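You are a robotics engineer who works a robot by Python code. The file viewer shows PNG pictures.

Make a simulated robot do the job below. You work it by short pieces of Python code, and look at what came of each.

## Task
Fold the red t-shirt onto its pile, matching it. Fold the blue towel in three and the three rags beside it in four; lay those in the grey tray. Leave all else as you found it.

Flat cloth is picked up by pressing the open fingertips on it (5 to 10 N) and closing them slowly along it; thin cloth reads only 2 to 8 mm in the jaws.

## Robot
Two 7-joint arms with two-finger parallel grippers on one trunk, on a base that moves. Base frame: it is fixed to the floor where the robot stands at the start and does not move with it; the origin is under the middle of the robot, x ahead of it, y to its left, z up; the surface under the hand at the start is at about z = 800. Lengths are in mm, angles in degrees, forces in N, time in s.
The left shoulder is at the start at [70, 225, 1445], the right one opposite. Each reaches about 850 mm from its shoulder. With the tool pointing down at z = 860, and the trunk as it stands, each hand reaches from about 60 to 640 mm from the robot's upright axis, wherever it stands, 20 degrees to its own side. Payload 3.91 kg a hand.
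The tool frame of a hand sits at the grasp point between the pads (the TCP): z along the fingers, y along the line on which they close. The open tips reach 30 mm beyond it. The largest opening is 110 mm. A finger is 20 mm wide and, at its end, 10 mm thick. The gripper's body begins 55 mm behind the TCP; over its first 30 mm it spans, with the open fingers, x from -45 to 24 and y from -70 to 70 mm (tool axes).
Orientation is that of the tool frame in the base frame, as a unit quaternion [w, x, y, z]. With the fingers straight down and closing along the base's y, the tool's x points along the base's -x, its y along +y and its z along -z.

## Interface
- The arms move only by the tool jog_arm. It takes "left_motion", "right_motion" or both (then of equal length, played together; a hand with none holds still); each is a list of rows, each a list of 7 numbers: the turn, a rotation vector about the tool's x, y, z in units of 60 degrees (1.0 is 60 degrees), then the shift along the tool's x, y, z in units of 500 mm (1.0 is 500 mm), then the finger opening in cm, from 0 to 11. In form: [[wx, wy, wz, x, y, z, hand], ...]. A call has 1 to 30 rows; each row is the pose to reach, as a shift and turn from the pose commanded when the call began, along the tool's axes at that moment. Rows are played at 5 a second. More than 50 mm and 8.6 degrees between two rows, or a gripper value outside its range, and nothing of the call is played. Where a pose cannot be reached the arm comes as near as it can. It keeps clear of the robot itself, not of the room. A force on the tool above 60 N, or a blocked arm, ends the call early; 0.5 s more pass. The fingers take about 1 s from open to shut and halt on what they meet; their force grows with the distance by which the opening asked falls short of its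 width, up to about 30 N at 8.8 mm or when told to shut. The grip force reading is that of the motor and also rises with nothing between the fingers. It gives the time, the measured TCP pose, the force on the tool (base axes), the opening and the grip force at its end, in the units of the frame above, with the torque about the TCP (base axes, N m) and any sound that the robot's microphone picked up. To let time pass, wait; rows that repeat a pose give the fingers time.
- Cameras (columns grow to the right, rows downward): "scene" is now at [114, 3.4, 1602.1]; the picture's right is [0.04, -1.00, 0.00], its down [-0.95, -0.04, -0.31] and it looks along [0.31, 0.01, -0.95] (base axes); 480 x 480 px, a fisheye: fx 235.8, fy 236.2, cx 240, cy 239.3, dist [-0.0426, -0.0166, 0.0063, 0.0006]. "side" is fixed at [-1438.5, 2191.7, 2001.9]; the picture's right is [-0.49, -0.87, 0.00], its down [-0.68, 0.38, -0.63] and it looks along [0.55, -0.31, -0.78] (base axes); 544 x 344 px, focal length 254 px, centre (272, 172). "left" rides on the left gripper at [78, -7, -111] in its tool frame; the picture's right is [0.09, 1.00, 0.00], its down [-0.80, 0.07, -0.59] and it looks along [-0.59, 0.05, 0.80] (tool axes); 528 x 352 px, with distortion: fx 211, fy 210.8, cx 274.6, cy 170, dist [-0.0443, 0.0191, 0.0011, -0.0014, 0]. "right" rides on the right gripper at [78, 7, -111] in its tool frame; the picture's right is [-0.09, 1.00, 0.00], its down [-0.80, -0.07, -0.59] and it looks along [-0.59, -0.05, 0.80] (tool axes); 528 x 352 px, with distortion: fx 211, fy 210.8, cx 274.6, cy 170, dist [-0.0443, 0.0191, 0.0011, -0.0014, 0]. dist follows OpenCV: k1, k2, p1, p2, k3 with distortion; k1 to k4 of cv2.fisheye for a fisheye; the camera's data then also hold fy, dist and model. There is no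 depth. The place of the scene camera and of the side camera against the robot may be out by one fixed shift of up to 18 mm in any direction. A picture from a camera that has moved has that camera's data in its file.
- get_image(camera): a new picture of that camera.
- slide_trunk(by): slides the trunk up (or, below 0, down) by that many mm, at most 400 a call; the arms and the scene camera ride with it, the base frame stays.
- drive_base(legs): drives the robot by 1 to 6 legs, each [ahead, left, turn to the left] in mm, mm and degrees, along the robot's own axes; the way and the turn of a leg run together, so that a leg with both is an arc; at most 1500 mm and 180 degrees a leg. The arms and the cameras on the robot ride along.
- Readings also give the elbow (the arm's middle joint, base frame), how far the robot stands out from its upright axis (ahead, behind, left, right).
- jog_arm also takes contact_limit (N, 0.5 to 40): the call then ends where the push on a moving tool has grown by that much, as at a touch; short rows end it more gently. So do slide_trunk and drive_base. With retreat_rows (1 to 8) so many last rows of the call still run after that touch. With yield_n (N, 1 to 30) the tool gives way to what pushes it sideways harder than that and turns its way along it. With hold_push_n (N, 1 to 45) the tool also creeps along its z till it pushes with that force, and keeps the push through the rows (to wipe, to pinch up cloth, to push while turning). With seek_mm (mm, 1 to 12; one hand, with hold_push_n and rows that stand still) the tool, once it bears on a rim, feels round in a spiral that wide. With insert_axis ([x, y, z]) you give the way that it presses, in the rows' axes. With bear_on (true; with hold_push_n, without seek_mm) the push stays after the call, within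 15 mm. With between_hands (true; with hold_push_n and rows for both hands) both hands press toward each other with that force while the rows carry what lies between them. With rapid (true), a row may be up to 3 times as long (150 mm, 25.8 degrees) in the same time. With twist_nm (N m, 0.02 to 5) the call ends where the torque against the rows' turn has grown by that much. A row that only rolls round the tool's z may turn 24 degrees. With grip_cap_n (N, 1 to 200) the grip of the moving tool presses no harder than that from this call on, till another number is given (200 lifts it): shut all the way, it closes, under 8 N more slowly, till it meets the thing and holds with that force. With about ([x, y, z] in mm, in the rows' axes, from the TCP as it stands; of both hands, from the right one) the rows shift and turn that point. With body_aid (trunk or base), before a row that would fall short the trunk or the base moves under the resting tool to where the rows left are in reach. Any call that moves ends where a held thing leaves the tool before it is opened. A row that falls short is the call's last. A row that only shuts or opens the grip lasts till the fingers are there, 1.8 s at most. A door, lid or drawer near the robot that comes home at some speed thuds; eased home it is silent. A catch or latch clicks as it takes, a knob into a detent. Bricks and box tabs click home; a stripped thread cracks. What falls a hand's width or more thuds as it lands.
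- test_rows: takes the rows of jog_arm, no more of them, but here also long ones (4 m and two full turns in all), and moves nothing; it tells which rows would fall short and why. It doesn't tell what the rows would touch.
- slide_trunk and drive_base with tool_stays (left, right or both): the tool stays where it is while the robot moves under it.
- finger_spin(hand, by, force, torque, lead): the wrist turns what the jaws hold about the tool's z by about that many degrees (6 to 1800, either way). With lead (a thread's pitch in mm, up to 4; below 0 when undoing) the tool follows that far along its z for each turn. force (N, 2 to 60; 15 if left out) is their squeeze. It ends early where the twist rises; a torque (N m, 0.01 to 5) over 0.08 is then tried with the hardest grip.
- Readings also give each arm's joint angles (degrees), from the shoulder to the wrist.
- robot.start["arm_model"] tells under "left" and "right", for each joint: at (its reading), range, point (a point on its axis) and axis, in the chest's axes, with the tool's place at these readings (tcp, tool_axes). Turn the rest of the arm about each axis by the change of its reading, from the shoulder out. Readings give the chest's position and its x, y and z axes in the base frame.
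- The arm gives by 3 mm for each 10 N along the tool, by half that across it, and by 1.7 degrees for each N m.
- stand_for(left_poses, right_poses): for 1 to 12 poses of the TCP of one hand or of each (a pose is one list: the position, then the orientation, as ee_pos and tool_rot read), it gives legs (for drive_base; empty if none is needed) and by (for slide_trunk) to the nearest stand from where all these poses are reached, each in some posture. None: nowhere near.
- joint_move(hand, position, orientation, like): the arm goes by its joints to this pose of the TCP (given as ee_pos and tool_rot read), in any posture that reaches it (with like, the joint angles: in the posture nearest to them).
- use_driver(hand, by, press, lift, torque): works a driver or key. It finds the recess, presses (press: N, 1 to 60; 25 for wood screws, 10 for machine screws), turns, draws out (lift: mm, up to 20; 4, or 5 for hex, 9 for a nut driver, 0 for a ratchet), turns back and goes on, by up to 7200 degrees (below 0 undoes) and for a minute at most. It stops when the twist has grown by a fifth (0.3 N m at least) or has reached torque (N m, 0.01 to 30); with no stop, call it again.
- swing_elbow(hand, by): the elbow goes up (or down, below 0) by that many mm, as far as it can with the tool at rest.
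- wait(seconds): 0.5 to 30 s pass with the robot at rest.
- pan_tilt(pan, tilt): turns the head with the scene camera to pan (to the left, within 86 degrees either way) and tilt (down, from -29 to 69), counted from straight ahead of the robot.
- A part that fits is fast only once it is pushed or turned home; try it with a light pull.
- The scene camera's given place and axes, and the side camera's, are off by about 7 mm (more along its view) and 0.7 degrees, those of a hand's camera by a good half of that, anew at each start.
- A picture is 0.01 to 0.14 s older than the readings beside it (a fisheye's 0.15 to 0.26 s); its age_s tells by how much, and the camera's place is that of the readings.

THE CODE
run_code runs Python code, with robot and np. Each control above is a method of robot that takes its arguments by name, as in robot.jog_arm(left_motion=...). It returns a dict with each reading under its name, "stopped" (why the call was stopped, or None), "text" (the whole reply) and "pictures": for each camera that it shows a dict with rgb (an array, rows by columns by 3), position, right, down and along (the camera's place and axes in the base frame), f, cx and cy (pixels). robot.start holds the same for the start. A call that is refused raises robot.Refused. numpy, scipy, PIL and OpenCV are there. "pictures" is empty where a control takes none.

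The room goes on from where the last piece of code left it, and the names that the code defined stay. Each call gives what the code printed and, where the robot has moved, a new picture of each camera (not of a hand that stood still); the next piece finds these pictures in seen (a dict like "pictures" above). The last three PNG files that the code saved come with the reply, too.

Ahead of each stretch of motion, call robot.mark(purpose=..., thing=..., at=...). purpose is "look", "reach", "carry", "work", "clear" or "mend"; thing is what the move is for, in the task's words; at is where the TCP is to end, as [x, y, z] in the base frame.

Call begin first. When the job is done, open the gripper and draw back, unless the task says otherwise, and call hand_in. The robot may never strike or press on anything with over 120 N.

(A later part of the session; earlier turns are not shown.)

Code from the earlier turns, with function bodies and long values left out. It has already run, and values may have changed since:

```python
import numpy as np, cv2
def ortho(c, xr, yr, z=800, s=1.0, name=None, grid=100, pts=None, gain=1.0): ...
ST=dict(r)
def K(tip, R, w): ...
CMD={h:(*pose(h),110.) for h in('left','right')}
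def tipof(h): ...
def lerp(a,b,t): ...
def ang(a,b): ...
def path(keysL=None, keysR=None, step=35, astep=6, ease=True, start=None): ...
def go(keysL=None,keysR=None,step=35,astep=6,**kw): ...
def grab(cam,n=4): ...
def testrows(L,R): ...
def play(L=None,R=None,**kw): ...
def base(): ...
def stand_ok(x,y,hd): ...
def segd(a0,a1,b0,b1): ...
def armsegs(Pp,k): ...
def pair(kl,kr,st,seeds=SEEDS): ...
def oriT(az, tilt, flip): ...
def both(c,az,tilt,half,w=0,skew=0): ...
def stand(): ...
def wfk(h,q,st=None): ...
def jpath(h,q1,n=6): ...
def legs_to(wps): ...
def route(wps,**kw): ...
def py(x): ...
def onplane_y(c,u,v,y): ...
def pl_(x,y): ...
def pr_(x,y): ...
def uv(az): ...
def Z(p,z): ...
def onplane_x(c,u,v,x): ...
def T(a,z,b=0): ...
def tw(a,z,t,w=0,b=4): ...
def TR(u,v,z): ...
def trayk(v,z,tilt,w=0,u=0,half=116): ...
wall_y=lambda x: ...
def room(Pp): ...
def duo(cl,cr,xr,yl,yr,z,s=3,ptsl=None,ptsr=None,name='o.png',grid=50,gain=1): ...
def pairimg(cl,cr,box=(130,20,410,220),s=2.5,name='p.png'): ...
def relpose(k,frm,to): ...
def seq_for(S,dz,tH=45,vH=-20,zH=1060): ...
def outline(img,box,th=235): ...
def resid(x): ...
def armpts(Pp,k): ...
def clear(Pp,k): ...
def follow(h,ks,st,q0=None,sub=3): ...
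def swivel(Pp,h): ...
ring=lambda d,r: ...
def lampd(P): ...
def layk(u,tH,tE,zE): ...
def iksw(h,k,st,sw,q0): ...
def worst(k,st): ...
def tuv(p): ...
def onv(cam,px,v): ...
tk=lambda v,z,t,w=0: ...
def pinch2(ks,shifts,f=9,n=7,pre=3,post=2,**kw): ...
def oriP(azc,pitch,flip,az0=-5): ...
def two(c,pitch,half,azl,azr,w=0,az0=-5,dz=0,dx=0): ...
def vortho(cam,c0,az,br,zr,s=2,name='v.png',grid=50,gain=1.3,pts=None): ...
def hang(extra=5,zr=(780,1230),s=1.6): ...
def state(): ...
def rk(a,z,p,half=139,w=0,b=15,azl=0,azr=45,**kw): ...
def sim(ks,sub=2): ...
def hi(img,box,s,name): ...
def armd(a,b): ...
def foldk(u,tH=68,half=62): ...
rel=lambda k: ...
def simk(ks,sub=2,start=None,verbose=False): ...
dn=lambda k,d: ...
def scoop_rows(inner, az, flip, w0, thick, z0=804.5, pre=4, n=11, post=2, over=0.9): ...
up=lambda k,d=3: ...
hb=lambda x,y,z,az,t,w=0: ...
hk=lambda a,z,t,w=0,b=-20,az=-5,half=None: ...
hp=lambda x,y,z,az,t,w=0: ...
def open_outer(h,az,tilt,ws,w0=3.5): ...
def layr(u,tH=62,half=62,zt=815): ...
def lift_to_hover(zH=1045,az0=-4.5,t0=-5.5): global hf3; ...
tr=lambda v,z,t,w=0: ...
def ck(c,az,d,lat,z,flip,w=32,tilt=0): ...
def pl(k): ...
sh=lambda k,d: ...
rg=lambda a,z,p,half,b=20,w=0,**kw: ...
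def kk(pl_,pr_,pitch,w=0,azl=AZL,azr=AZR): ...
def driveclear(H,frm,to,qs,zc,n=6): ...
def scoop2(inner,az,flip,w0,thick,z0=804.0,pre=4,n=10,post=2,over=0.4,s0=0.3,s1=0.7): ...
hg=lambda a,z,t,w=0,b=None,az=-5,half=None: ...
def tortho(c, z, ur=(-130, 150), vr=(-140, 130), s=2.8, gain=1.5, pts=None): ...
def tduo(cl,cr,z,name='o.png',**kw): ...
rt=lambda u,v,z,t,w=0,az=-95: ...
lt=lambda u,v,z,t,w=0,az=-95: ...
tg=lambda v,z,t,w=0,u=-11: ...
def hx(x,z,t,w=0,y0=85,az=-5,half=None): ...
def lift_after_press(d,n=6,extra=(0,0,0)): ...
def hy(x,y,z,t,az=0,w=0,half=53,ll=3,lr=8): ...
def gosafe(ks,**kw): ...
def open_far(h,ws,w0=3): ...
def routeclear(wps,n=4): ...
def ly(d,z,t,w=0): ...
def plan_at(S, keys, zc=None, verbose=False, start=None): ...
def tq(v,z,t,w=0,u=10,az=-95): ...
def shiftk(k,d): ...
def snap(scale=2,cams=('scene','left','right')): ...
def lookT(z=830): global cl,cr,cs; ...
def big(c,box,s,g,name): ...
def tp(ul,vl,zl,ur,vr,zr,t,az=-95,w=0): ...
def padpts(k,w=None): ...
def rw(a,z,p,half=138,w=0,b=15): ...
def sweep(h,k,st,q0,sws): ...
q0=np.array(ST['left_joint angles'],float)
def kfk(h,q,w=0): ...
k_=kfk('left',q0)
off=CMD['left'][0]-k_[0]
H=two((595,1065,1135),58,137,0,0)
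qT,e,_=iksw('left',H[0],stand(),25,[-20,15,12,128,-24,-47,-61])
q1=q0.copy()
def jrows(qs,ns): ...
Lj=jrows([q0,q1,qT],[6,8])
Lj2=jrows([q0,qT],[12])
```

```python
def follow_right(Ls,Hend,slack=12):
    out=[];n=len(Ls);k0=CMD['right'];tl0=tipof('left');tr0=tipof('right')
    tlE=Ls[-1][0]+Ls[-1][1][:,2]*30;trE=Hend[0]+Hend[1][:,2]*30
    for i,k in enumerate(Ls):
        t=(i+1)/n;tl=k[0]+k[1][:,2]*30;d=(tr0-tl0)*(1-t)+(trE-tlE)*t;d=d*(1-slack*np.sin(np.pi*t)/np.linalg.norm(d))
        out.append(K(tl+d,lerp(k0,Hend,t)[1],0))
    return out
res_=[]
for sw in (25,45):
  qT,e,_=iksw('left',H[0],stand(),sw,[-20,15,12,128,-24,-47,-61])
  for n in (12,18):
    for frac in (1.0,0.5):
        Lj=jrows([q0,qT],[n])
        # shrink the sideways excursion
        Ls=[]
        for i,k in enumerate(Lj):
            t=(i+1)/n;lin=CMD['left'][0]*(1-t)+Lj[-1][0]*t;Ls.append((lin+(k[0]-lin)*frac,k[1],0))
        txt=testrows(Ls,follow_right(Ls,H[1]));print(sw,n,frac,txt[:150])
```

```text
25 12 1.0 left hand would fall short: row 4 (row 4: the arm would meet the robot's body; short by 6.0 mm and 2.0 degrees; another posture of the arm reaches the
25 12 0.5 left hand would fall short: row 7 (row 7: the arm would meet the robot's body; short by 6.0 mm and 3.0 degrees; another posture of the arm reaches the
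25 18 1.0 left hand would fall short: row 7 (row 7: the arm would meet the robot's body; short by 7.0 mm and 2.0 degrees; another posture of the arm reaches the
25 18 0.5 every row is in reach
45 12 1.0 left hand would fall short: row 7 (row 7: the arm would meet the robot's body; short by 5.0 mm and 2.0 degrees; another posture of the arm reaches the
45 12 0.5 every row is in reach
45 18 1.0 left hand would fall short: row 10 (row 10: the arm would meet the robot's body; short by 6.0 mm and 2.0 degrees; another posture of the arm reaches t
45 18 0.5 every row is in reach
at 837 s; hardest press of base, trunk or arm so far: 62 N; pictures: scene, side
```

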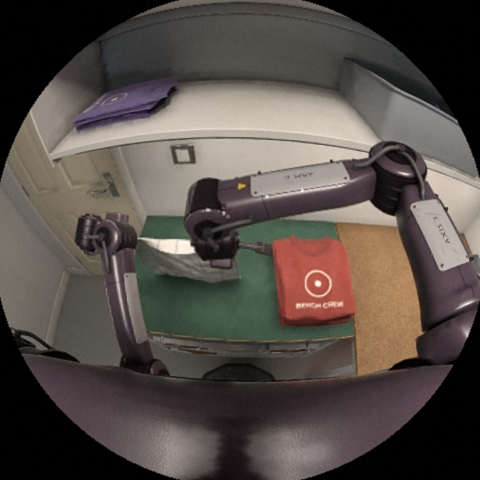

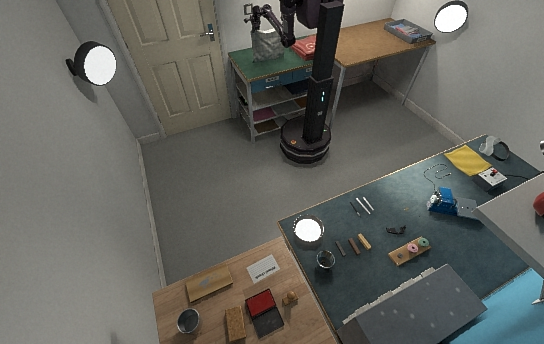

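```python
qT,e,_=iksw('left',H[0],stand(),45,[-20,15,12,128,-24,-47,-61]);n=14
Lj=jrows([q0,qT],[n]);Ls=[]
for i,k in enumerate(Lj):
    t=(i+1)/n;lin=CMD['left'][0]*(1-t)+H[0][0]*t;lin0=CMD['left'][0]*(1-t)+Lj[-1][0]*t;Ls.append((lin+(k[0]-lin0)*.5,k[1],0))
Ls[-1]=H[0]
Rs=follow_right(Ls,H[1],slack=25)
txt=testrows(Ls,Rs);print(txt)
f=follow('right',[CMD['right']]+Rs,stand(),q0=ST['right_joint angles'],sub=1);cmin=np.min([clear(x[2],x[3]) for x in f],0);print(cmin)
if 'every row' in txt and cmin[2]>40:
    r=play(Ls,Rs);print(r['stopped']);state();print(ST['right_elbow'],ST['left_elbow'],ST['left_joint angles'],ST['right_joint angles'],ST['left_width'],ST['right_width'],tipof('left'),tipof('right'))
    hang(zr=(780,1200))
```

```text
every row is in reach
[1078.35358172 1282.01184918   57.95894308]
None
left clear [1433. 1688.  161.]
right clear [1078. 1291.   77.]
[424.0, 773.0, 1506.0] [95.0, 1131.0, 1148.0] [-15.6, -9.2, 23.5, 128.4, -35.5, -50.3, -78.0] [105.6, -10.5, -127.1, 108.2, -81.4, -46.5, 131.0] 2.4 2.4 [ 607.49063008 1201.42293204 1134.59919458] [ 583.11753541  927.63801403 1135.56557751]
at 842 s; hardest press of base, trunk or arm so far: 62 N; pictures: scene, right, left, side, v.png
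```

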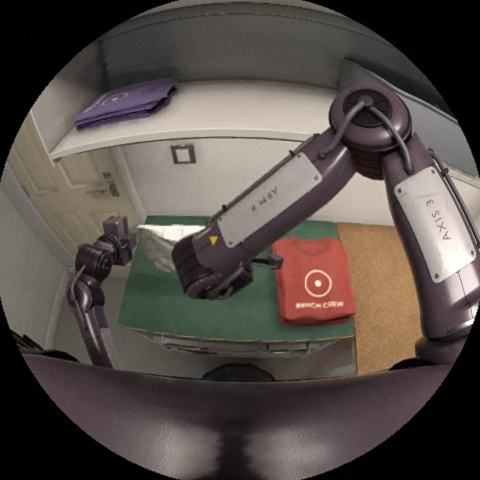

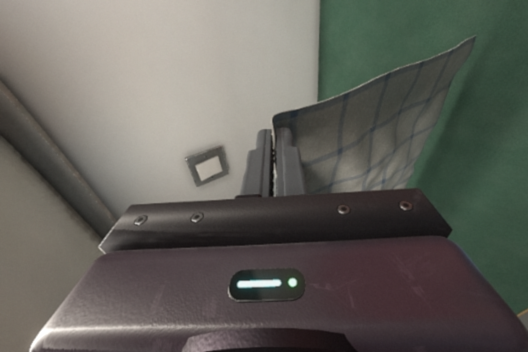

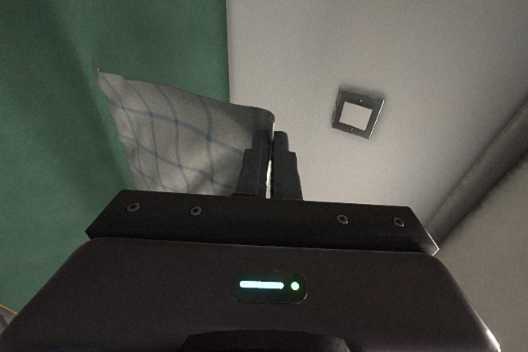

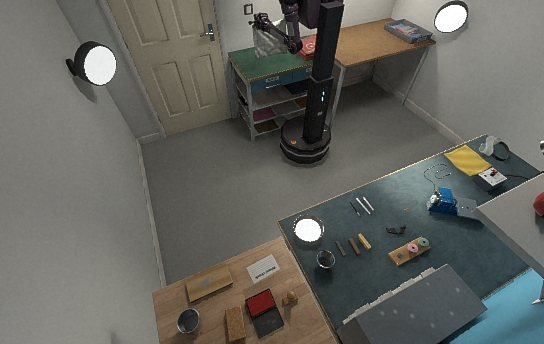

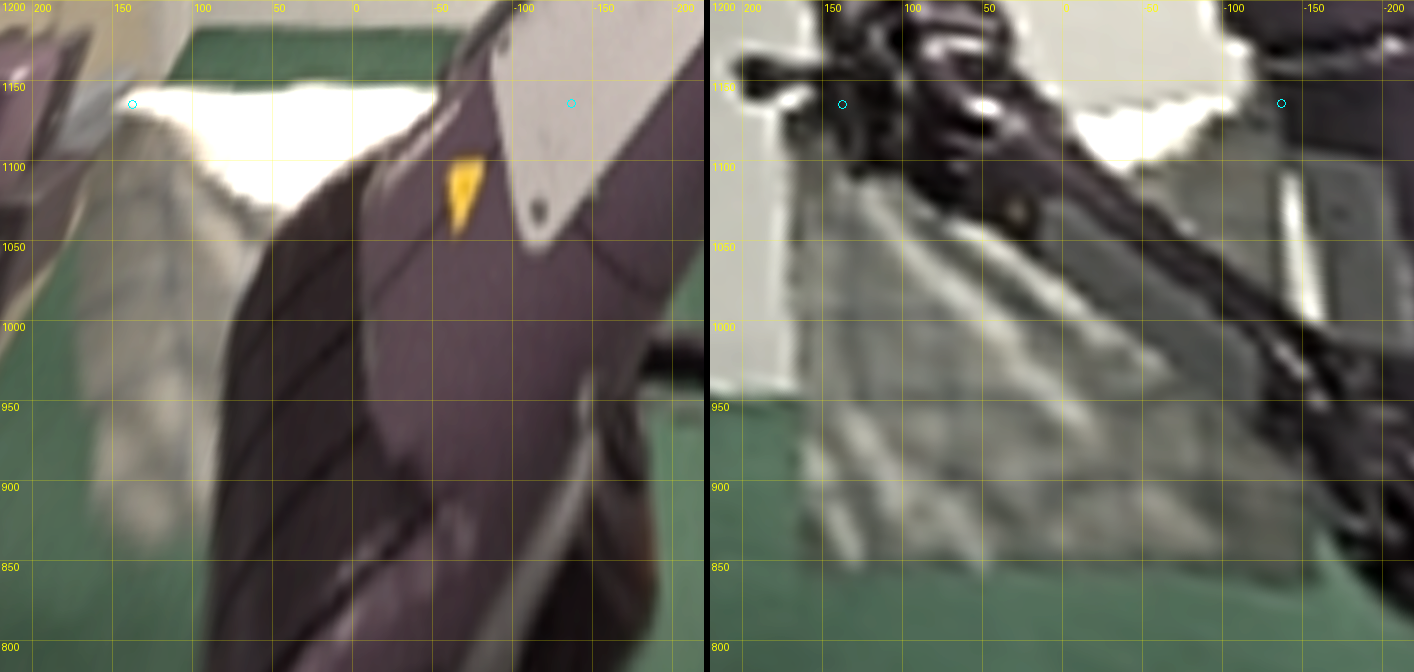

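```python
b0=tuple(base())
LAY=[rw(130,1100,58),rw(185,1069,56),rw(238,1032,52),rw(292,970,46),rw(346,900,38),rw(295,888,30),rw(240,865,20),rw(197,836,10),rw(170,806,0)]
for S_ in [(-90,40,-5),(-70,100,-5),(-110,0,-5)]:
    Lk=[relpose(k[0],S_,b0) for k in LAY];Rk=[relpose(k[1],S_,b0) for k in LAY]
    L_,R_=path(Lk,Rk,step=45,astep=8)
    print(S_,len(L_),testrows(L_[:30],R_[:30])[:260]);print('   hands at',[ (relpose(CMD[h],b0,S_)[0]).round() for h in('left','right')])
routeclear([(-200,1000,-5),(-210,330,-5),(-90,40,-5)])
```

```text
(-90, 40, -5) 16 every row is in reach
   hands at [array([ 418.,  279., 1151.]), array([ 384.,    6., 1152.])]
(-70, 100, -5) 17 every row is in reach
   hands at [array([ 438.,  339., 1151.]), array([ 404.,   66., 1152.])]
(-110, 0, -5) 15 right hand would fall short: row 9, 15 (row 9: the arm is stretched; short by 7.0 mm and 1.0 degrees; the last pose is in reach with the trunk moved by -100.0 mm; with body_aid the robot looks for a place from which the rows are in reach)
   hands at [array([ 398.,  239., 1151.]), array([ 364.,  -34., 1152.])]
route clear (lamp,wall,shelf) left [542. 767. 196.] right [272. 366. 154.]
at 842 s; hardest press of base, trunk or arm so far: 62 N; pictures: scene, side
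```

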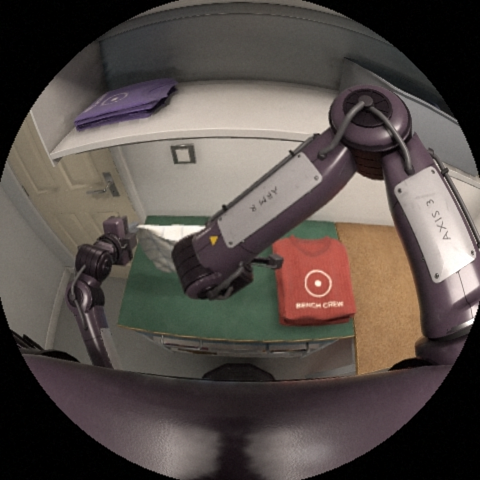

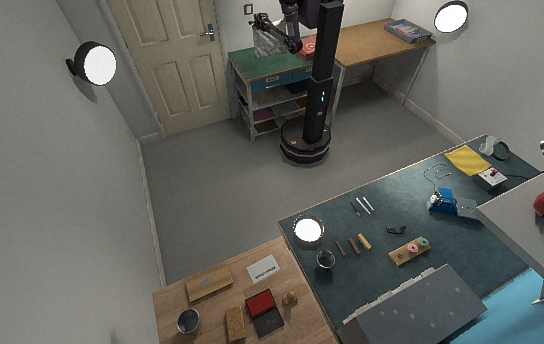

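```python
robot.mark(purpose='carry',thing='white rag',at=[420,290,1150])
route([(-205,980,-5),(-215,260,-5),(-85,60,-5)]);print(base());state()
print(ST['left_width'],ST['right_width'],tipof('left'),tipof('right'))
hang(zr=(780,1200))
```

```text
(-69.4, 53.9, np.float64(-3.945186229037563))
left clear [551. 782. 194.]
right clear [279. 383. 154.]
2.4 2.4 [ 459.48390244  299.35658537 1135.18780488] [ 429.88195      26.28635046 1135.26287855]
at 853 s; hardest press of base, trunk or arm so far: 62 N; pictures: scene, right, left, side, v.png
```

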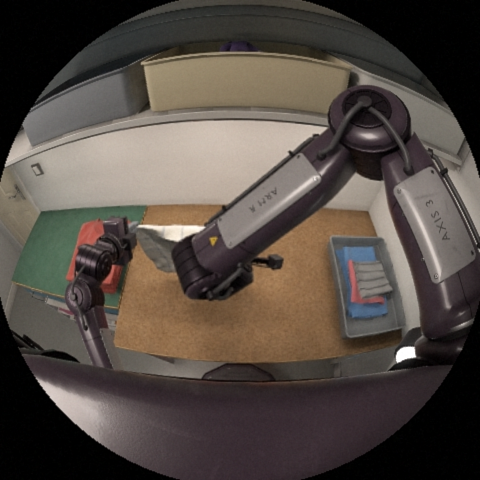

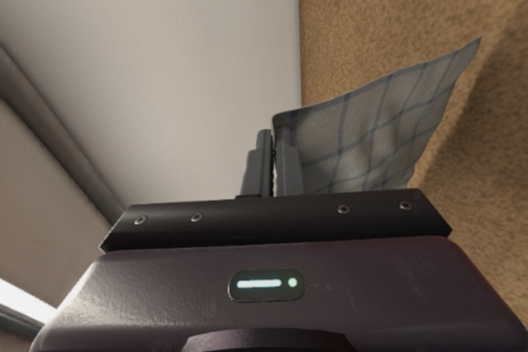

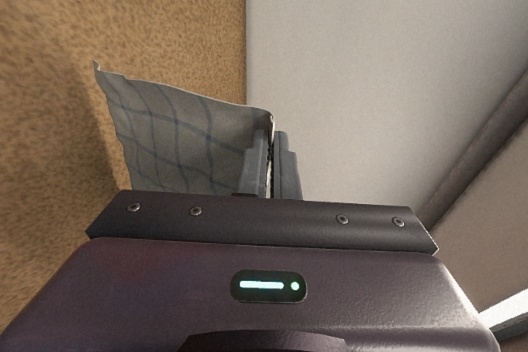

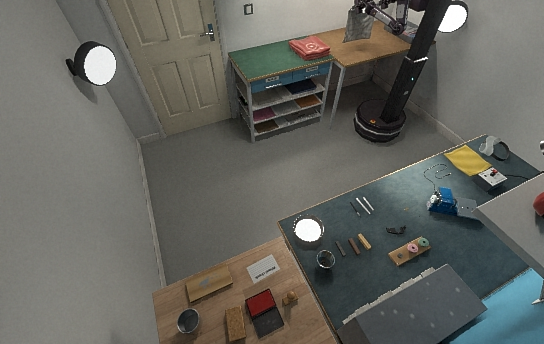

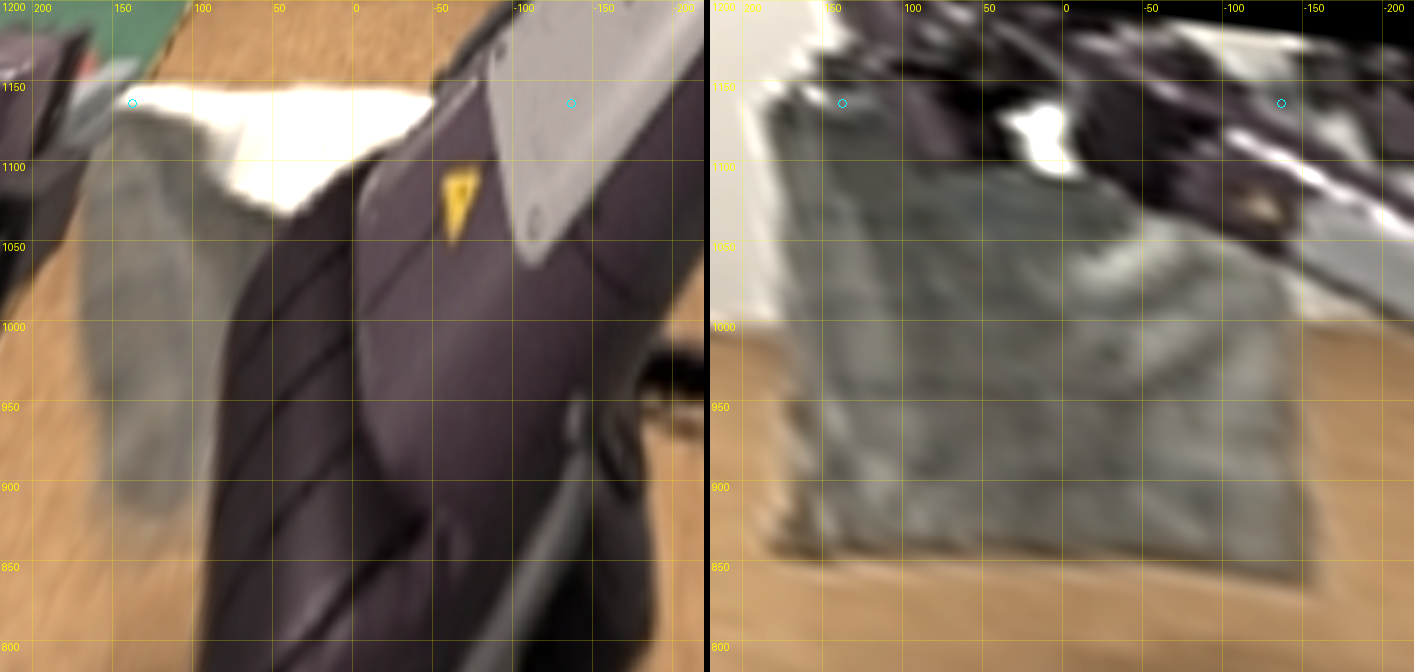

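```python
ks=[rw(112,1108,58,139),rw(135,1075,58,139),rw(185,1055,56,139),rw(238,1019,52,139),rw(292,961,46,139),rw(346,895,38,139)]
simk(ks)
robot.mark(purpose='work',thing='white rag',at=[float(x) for x in ks[-1][0][0]])
gosafe(ks,step=28)
print(ST['left_width'],ST['right_width'],tipof('left'),tipof('right'),ST['left_joint angles'],ST['right_joint angles'])
cs=grab('scene',8);cl=grab('left',8);cr=grab('right',8)
ortho(cs,(300,700),(-150,330),z=802,s=2.2,name='a.png',grid=50)
duo(cl,cr,(330,680),(0,300),(-130,170),802,s=2.2,name='b.png',grid=50)
```

```text
right hand would fall short: row 1 (row 1: the arm would meet the robot's body; short by 4.0 mm and 0.0 degrees; another posture of the arm reaches the last pose; with body_aid the robot looks for a place from which the rows are in reach)
left err 0.4 clear [514. 734. 195.] q4 54 end [  23.   -8.    8.   55.    6.  -38. -105.] [ 142.  225. 1173.]
right err 13.8 clear [258. 345. 138.] q4 45 end [  74.   -1. -142.   46.  -23.  -16.   66.] [ 265. -176. 1340.]
arms 219
stopped None
2.4 2.4 [621.75848642 207.31620207 894.91082656] [596.495356   -69.78187072 895.66142583] [21.1, -4.8, 2.9, 56.7, 3.8, -39.1, -97.4] [69.5, 5.6, -124.6, 48.3, -25.1, -23.8, 48.8]
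at 857 s; hardest press of base, trunk or arm so far: 62 N; pictures: scene, right, left, side, a.png, b.png
```

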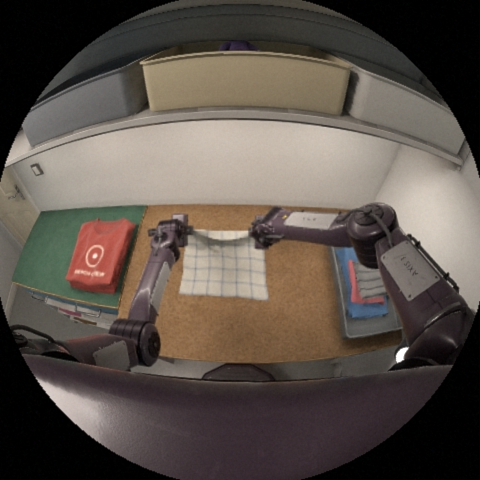

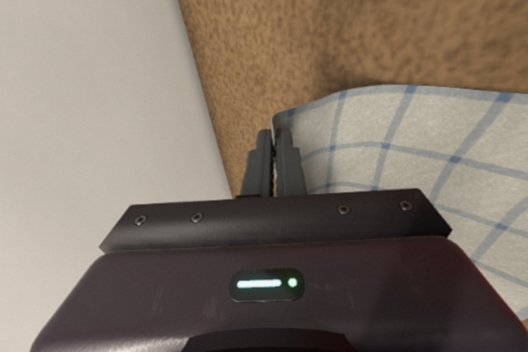

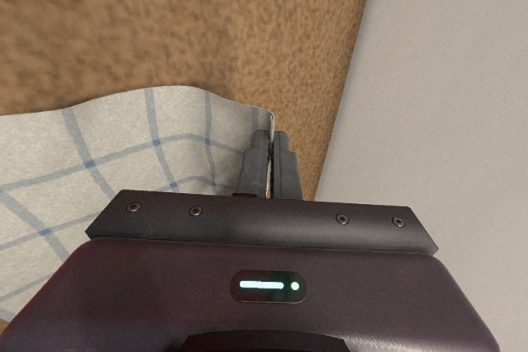

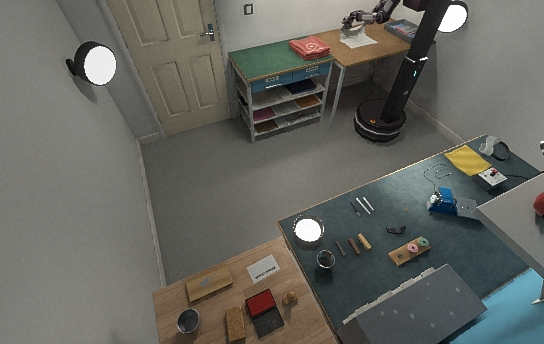

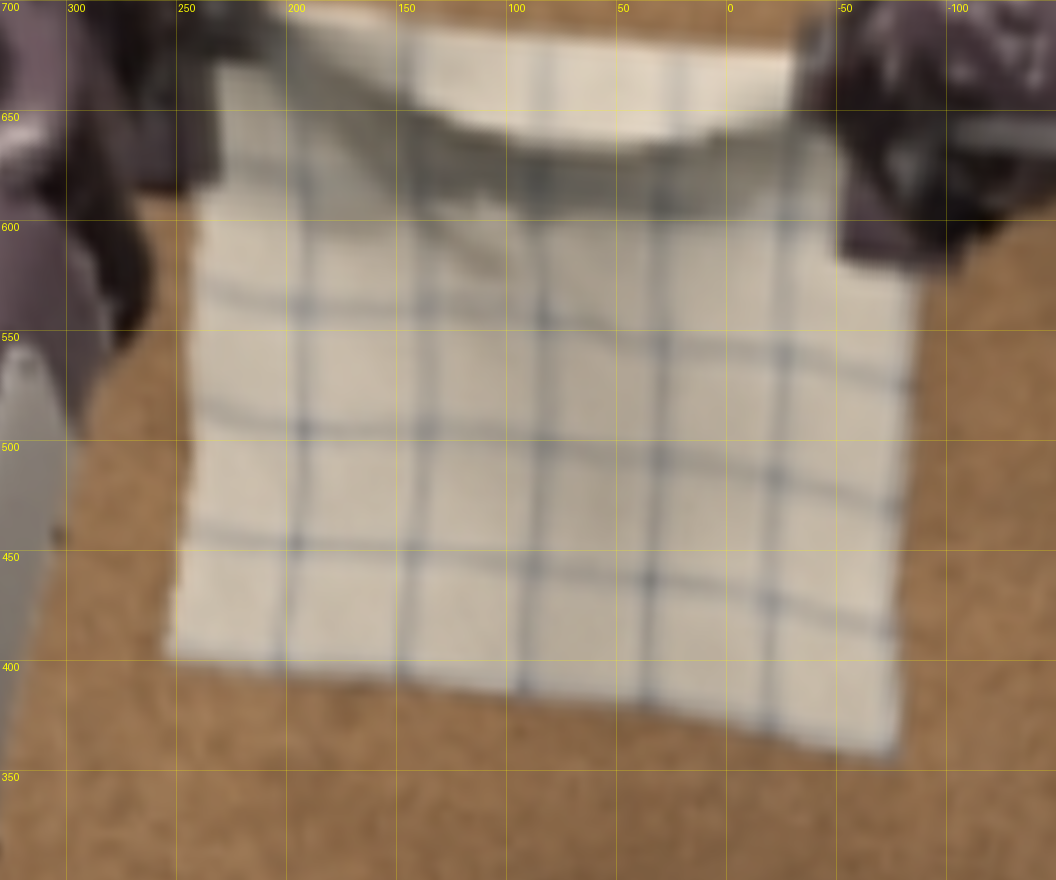

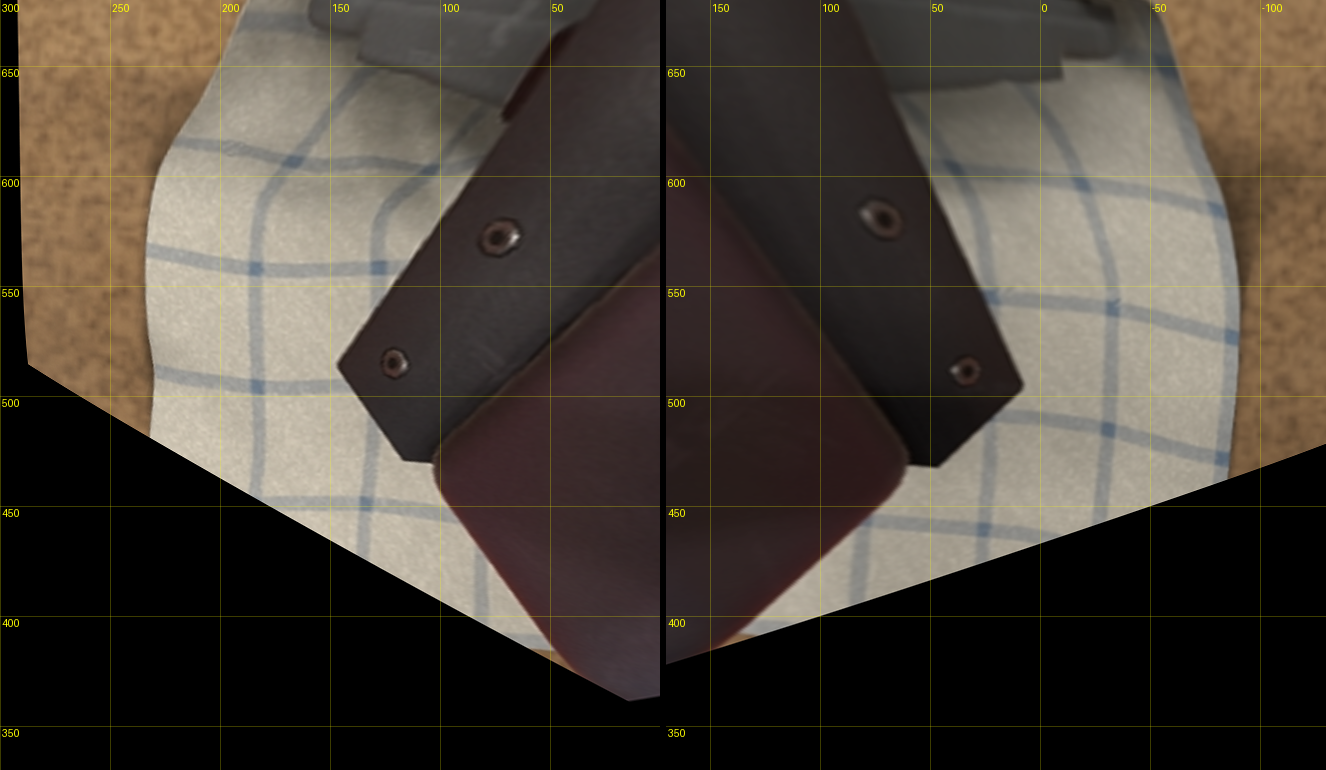

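```python
def rw2(a,z,p,half=139,w=0,b=15,az=-7): return two(T(a,z,b),p,half,0,0,w,az0=az)
ks=[rw2(295,888,30,az=-6),rw2(240,868,20),rw2(190,838,10,b=13)]
simk(ks)
gosafe(ks,step=28)
print(ST['left_width'],ST['right_width'],tipof('left'),tipof('right'))
cs=grab('scene',8);cl=grab('left',8);cr=grab('right',8)
duo(cl,cr,(330,600),(100,290),(-130,60),802,s=3.4,name='b.png',grid=20)
pairimg(cl,cr,box=(130,20,410,220),s=2.5,name='a.png')
```

```text
every row is in reach
left err 0.1 clear [548. 798. 283.] q4 55 end [ 11.  -3.  -1.  67.   8. -68. -99.] [  87.  250. 1148.]
right err 0.1 clear [226. 340. 172.] q4 46 end [  66.   10. -118.   58.  -45.  -13.   55.] [ 249. -226. 1310.]
arms 274
stopped None
2.4 2.4 [470.94798954 217.79048146 837.77111263] [438.11788521 -58.23970558 837.84902562]
at 859 s; hardest press of base, trunk or arm so far: 62 N; pictures: scene, right, left, side, b.png, a.png
```

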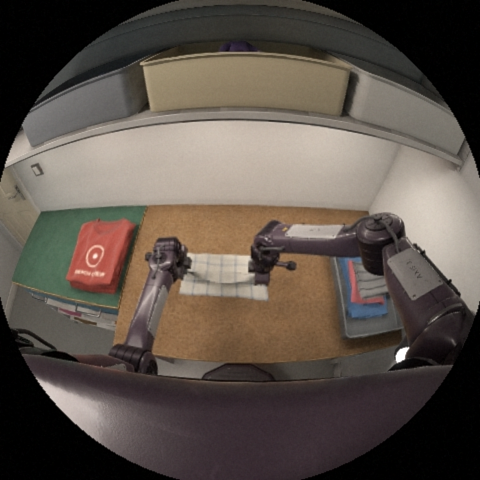

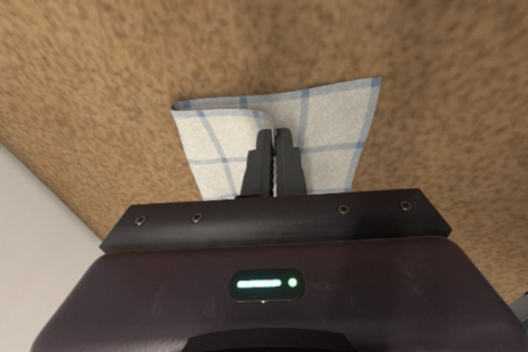

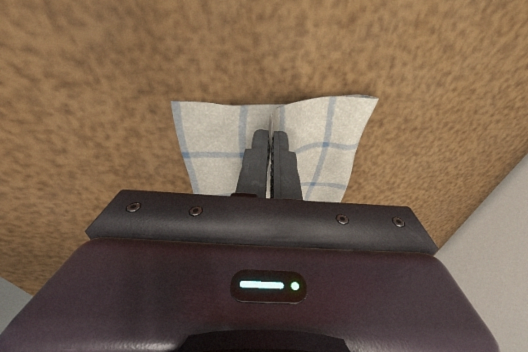

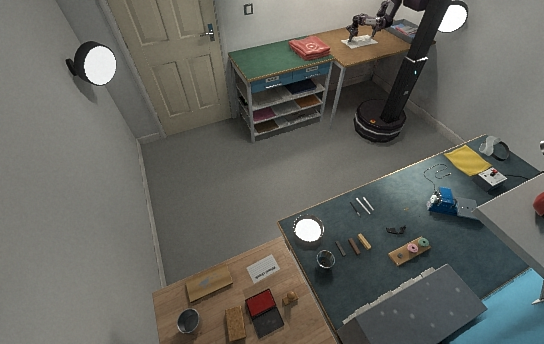

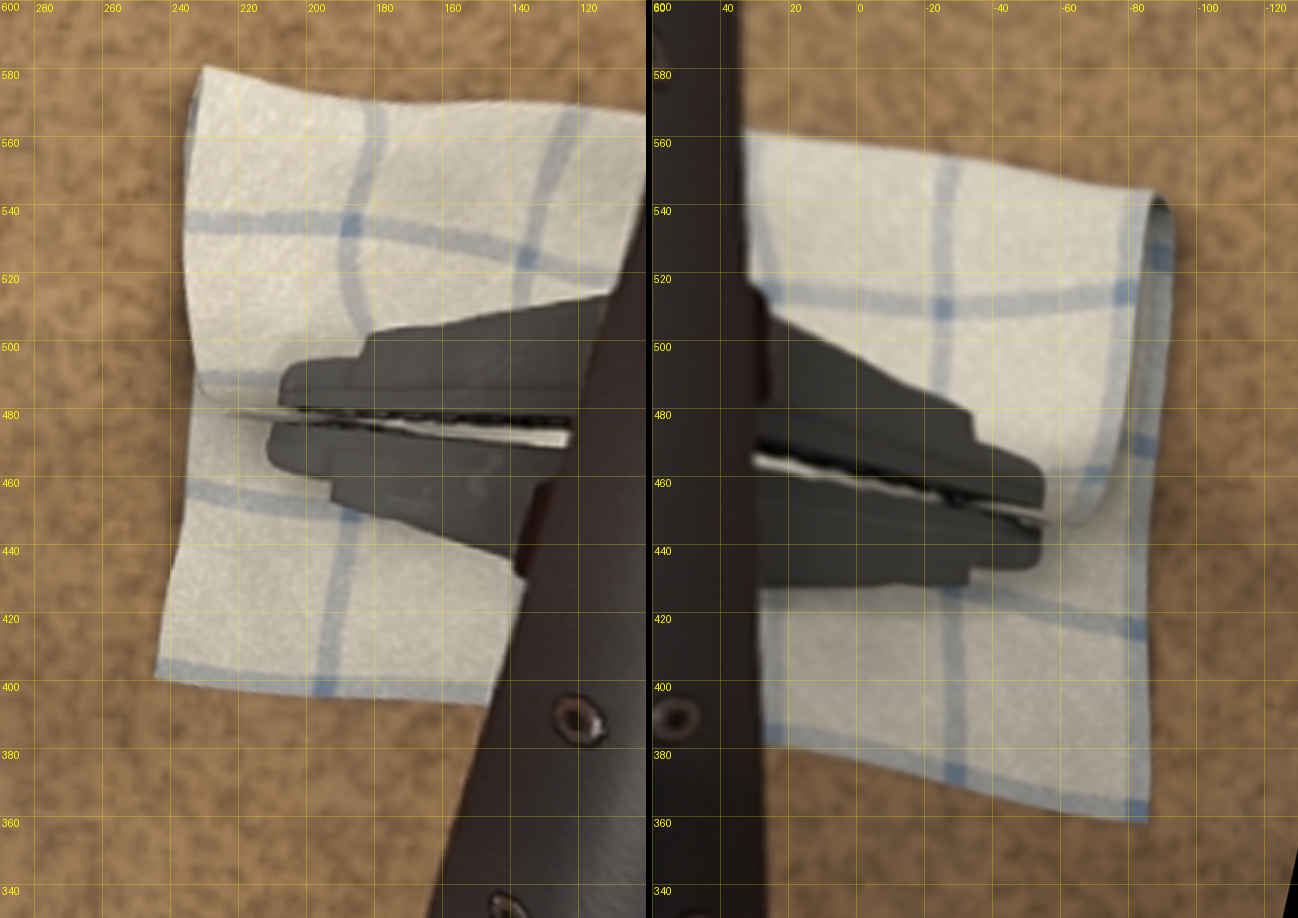

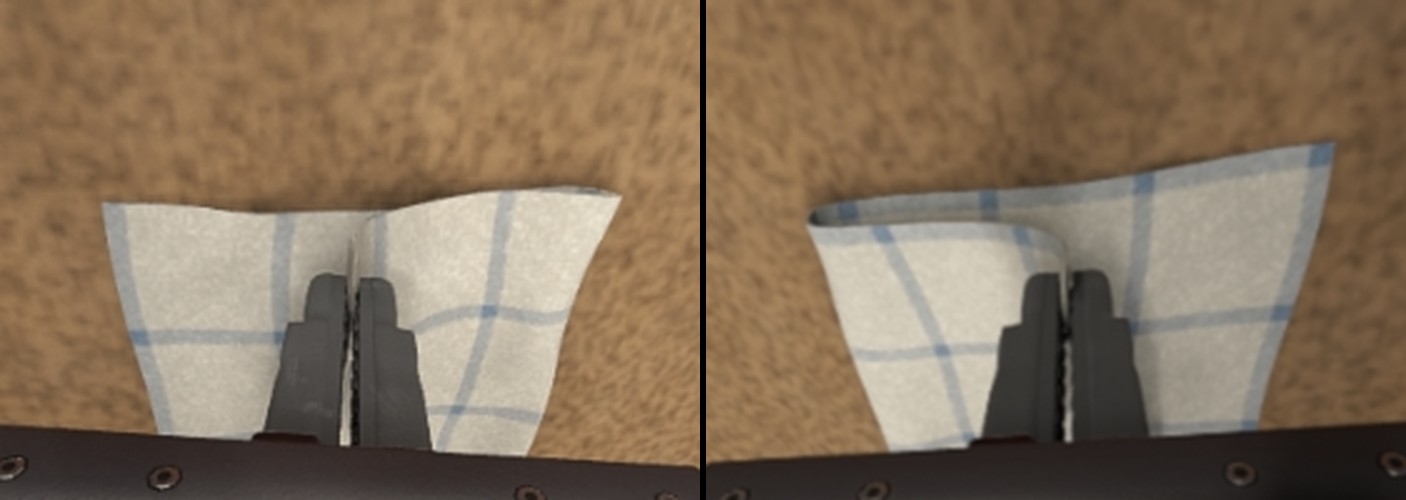

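```python
kL=K((434,219,807),oriP(0,3,-1,-7),0);kR=K((396,-58,807),oriP(0,3,1,-7),0)
gosafe([(kL,kR)],step=18)
robot.mark(purpose='clear',thing='white rag',at=[410,220,920])
f7,_=uv(-7)
def rel(k):
    p,R,_w=k;o=[]
    for w,dz in((12,1),(24,3),(34,6),(38,10),(38,18),(38,32),(38,50),(38,68),(38,78)):
        o.append((p-f7*((w-3)/2+max(0,dz-10)*0.25)+[0,0,dz],R,w))
    return o
r=play(rel(CMD['left']),rel(CMD['right']));print(r['stopped'],tipof('left'),tipof('right'))
cs=grab('scene',8);cl=grab('left',8);cr=grab('right',8)
duo(cl,cr,(330,600),(80,290),(-130,80),802,s=3.2,name='b.png',grid=20)
ortho(cs,(300,650),(-150,330),z=802,s=2.2,name='a.png',grid=50);None
```

```text
stopped None
None [400.24825011 224.05588086 884.64565973] [362.21308349 -54.46541956 884.93935697]
at 864 s; hardest press of base, trunk or arm so far: 62 N; pictures: scene, right, left, side, b.png, a.png
```

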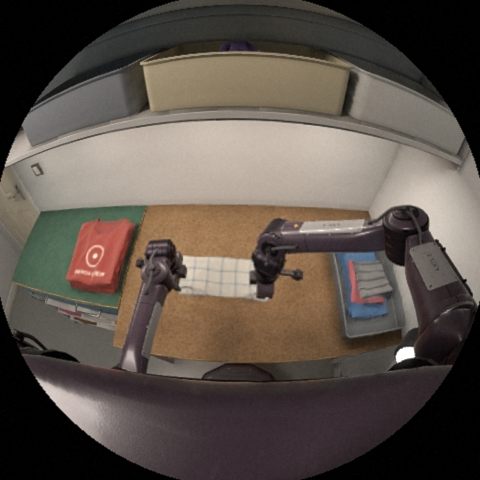

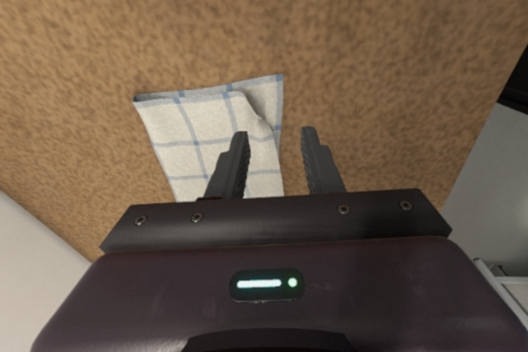

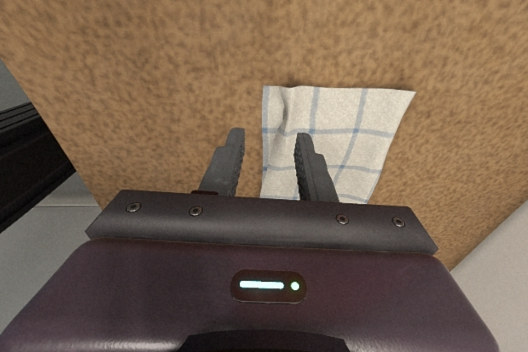

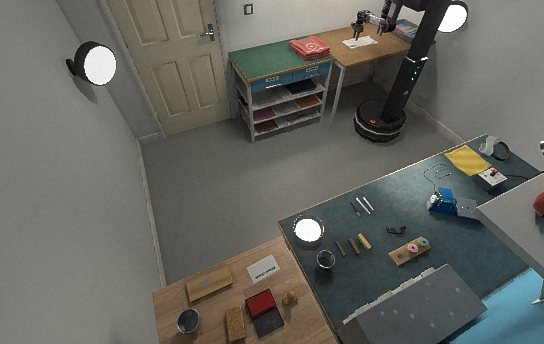

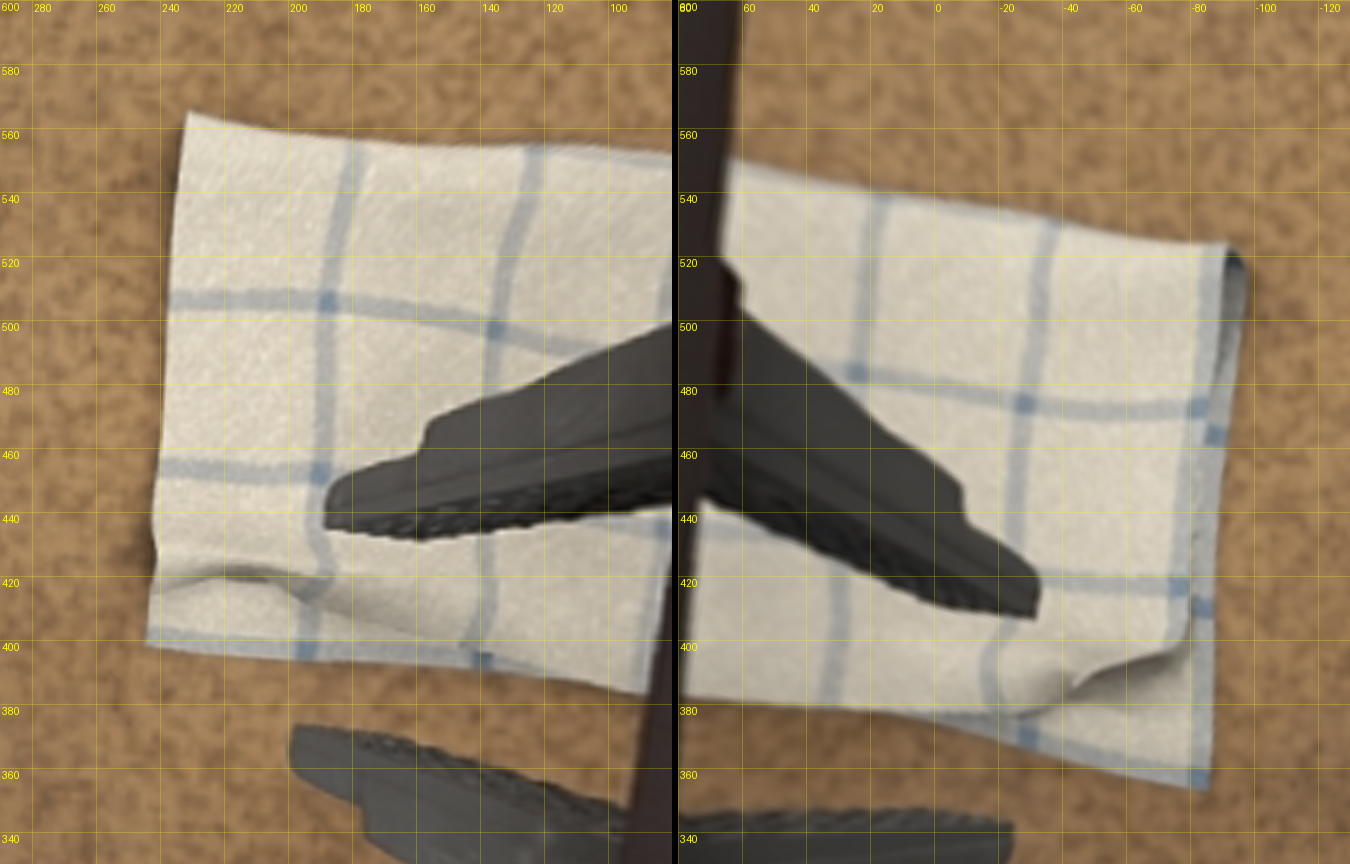

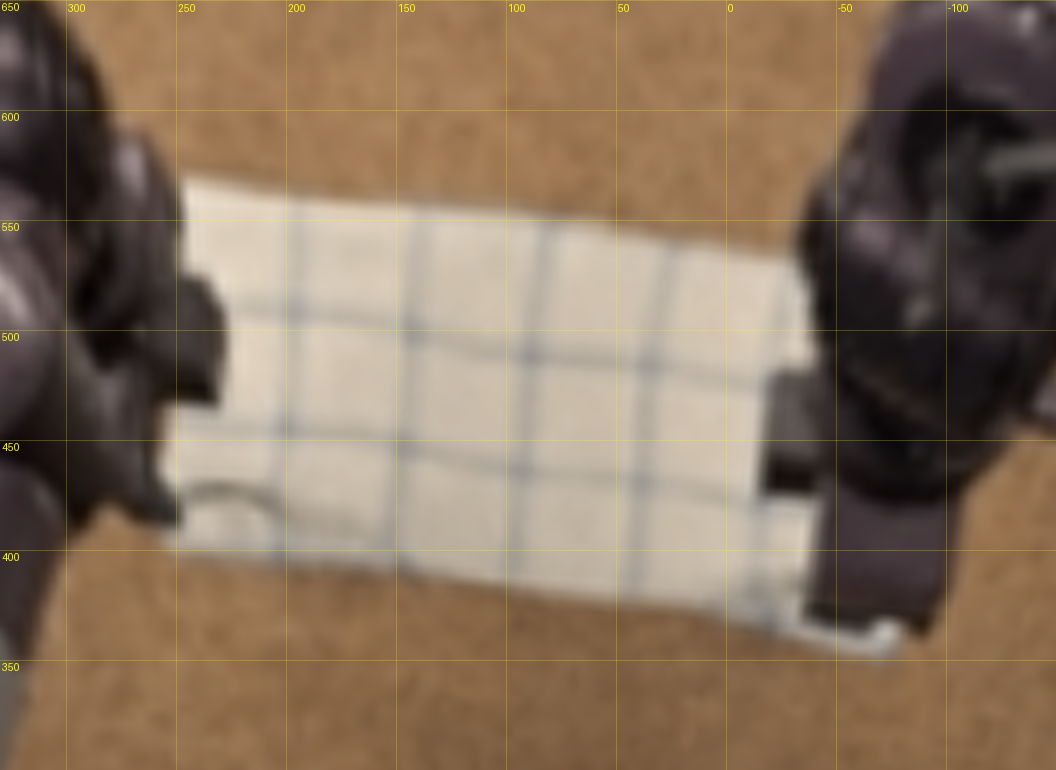

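```python
cl=grab('left',12);cr=grab('right',12)
big(cl,(240,70,340,170),10,1.3,'a.png');big(cr,(205,60,305,160),10,1.3,'b.png');print(cl['position'],cr['position'])
```

```text
[ 398.5923   302.47715 1024.9981 ] [ 339.4 -130.4 1026.7]
at 864 s; hardest press of base, trunk or arm so far: 62 N; pictures: a.png, b.png
```

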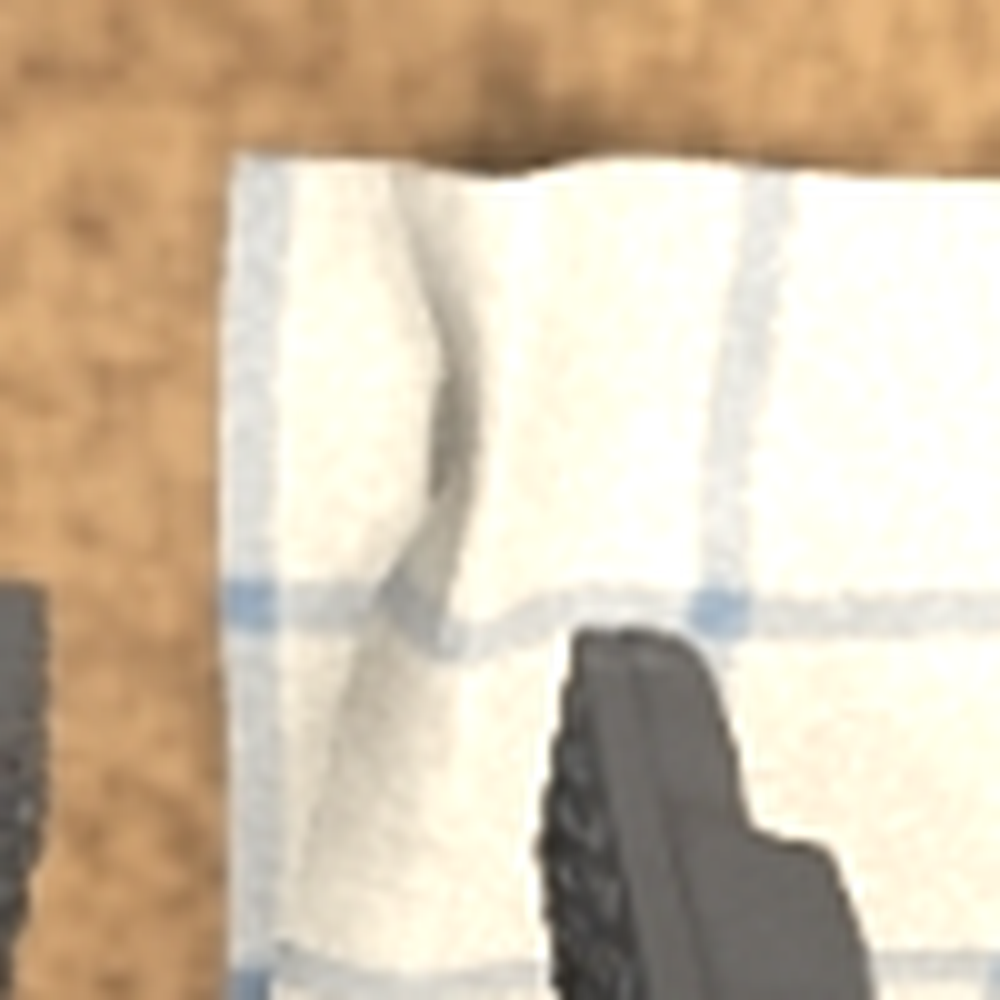

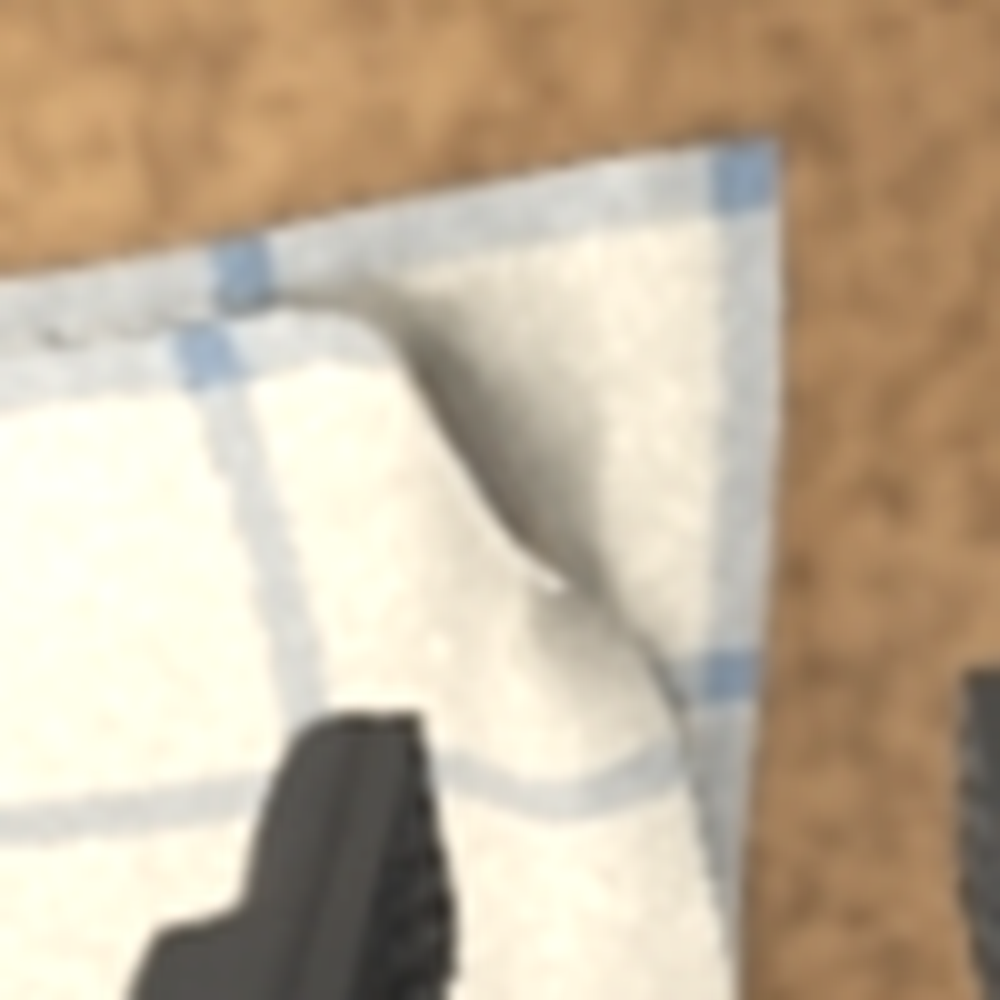

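```python
SRr=scoop2((420,-55),12,1,40,-1.3,z0=804.5,over=0,n=8,pre=4,post=2)
robot.mark(purpose='mend',thing='white rag',at=[420,-55,833])
print(testrows(None,[up(SRr[0],25),up(SRr[0],3)]))
go(None,[up(SRr[0],28),up(SRr[0],3)],step=24)
print(tipof('right'),ST['right_ft_force'])
cr=grab('right',8)
ortho(cr,(340,470),(-110,10),z=802,s=6,name='a.png',grid=20,pts=padpts(SRr[0]));big(cr,(200,70,350,200),7,1.3,'b.png')
```

```text
every row is in reach
[401.81147161 -59.70917081 807.41109421] [-0.3, 2.3, 0.1]
at 865 s; hardest press of base, trunk or arm so far: 62 N; pictures: scene, right, side, a.png, b.png
```

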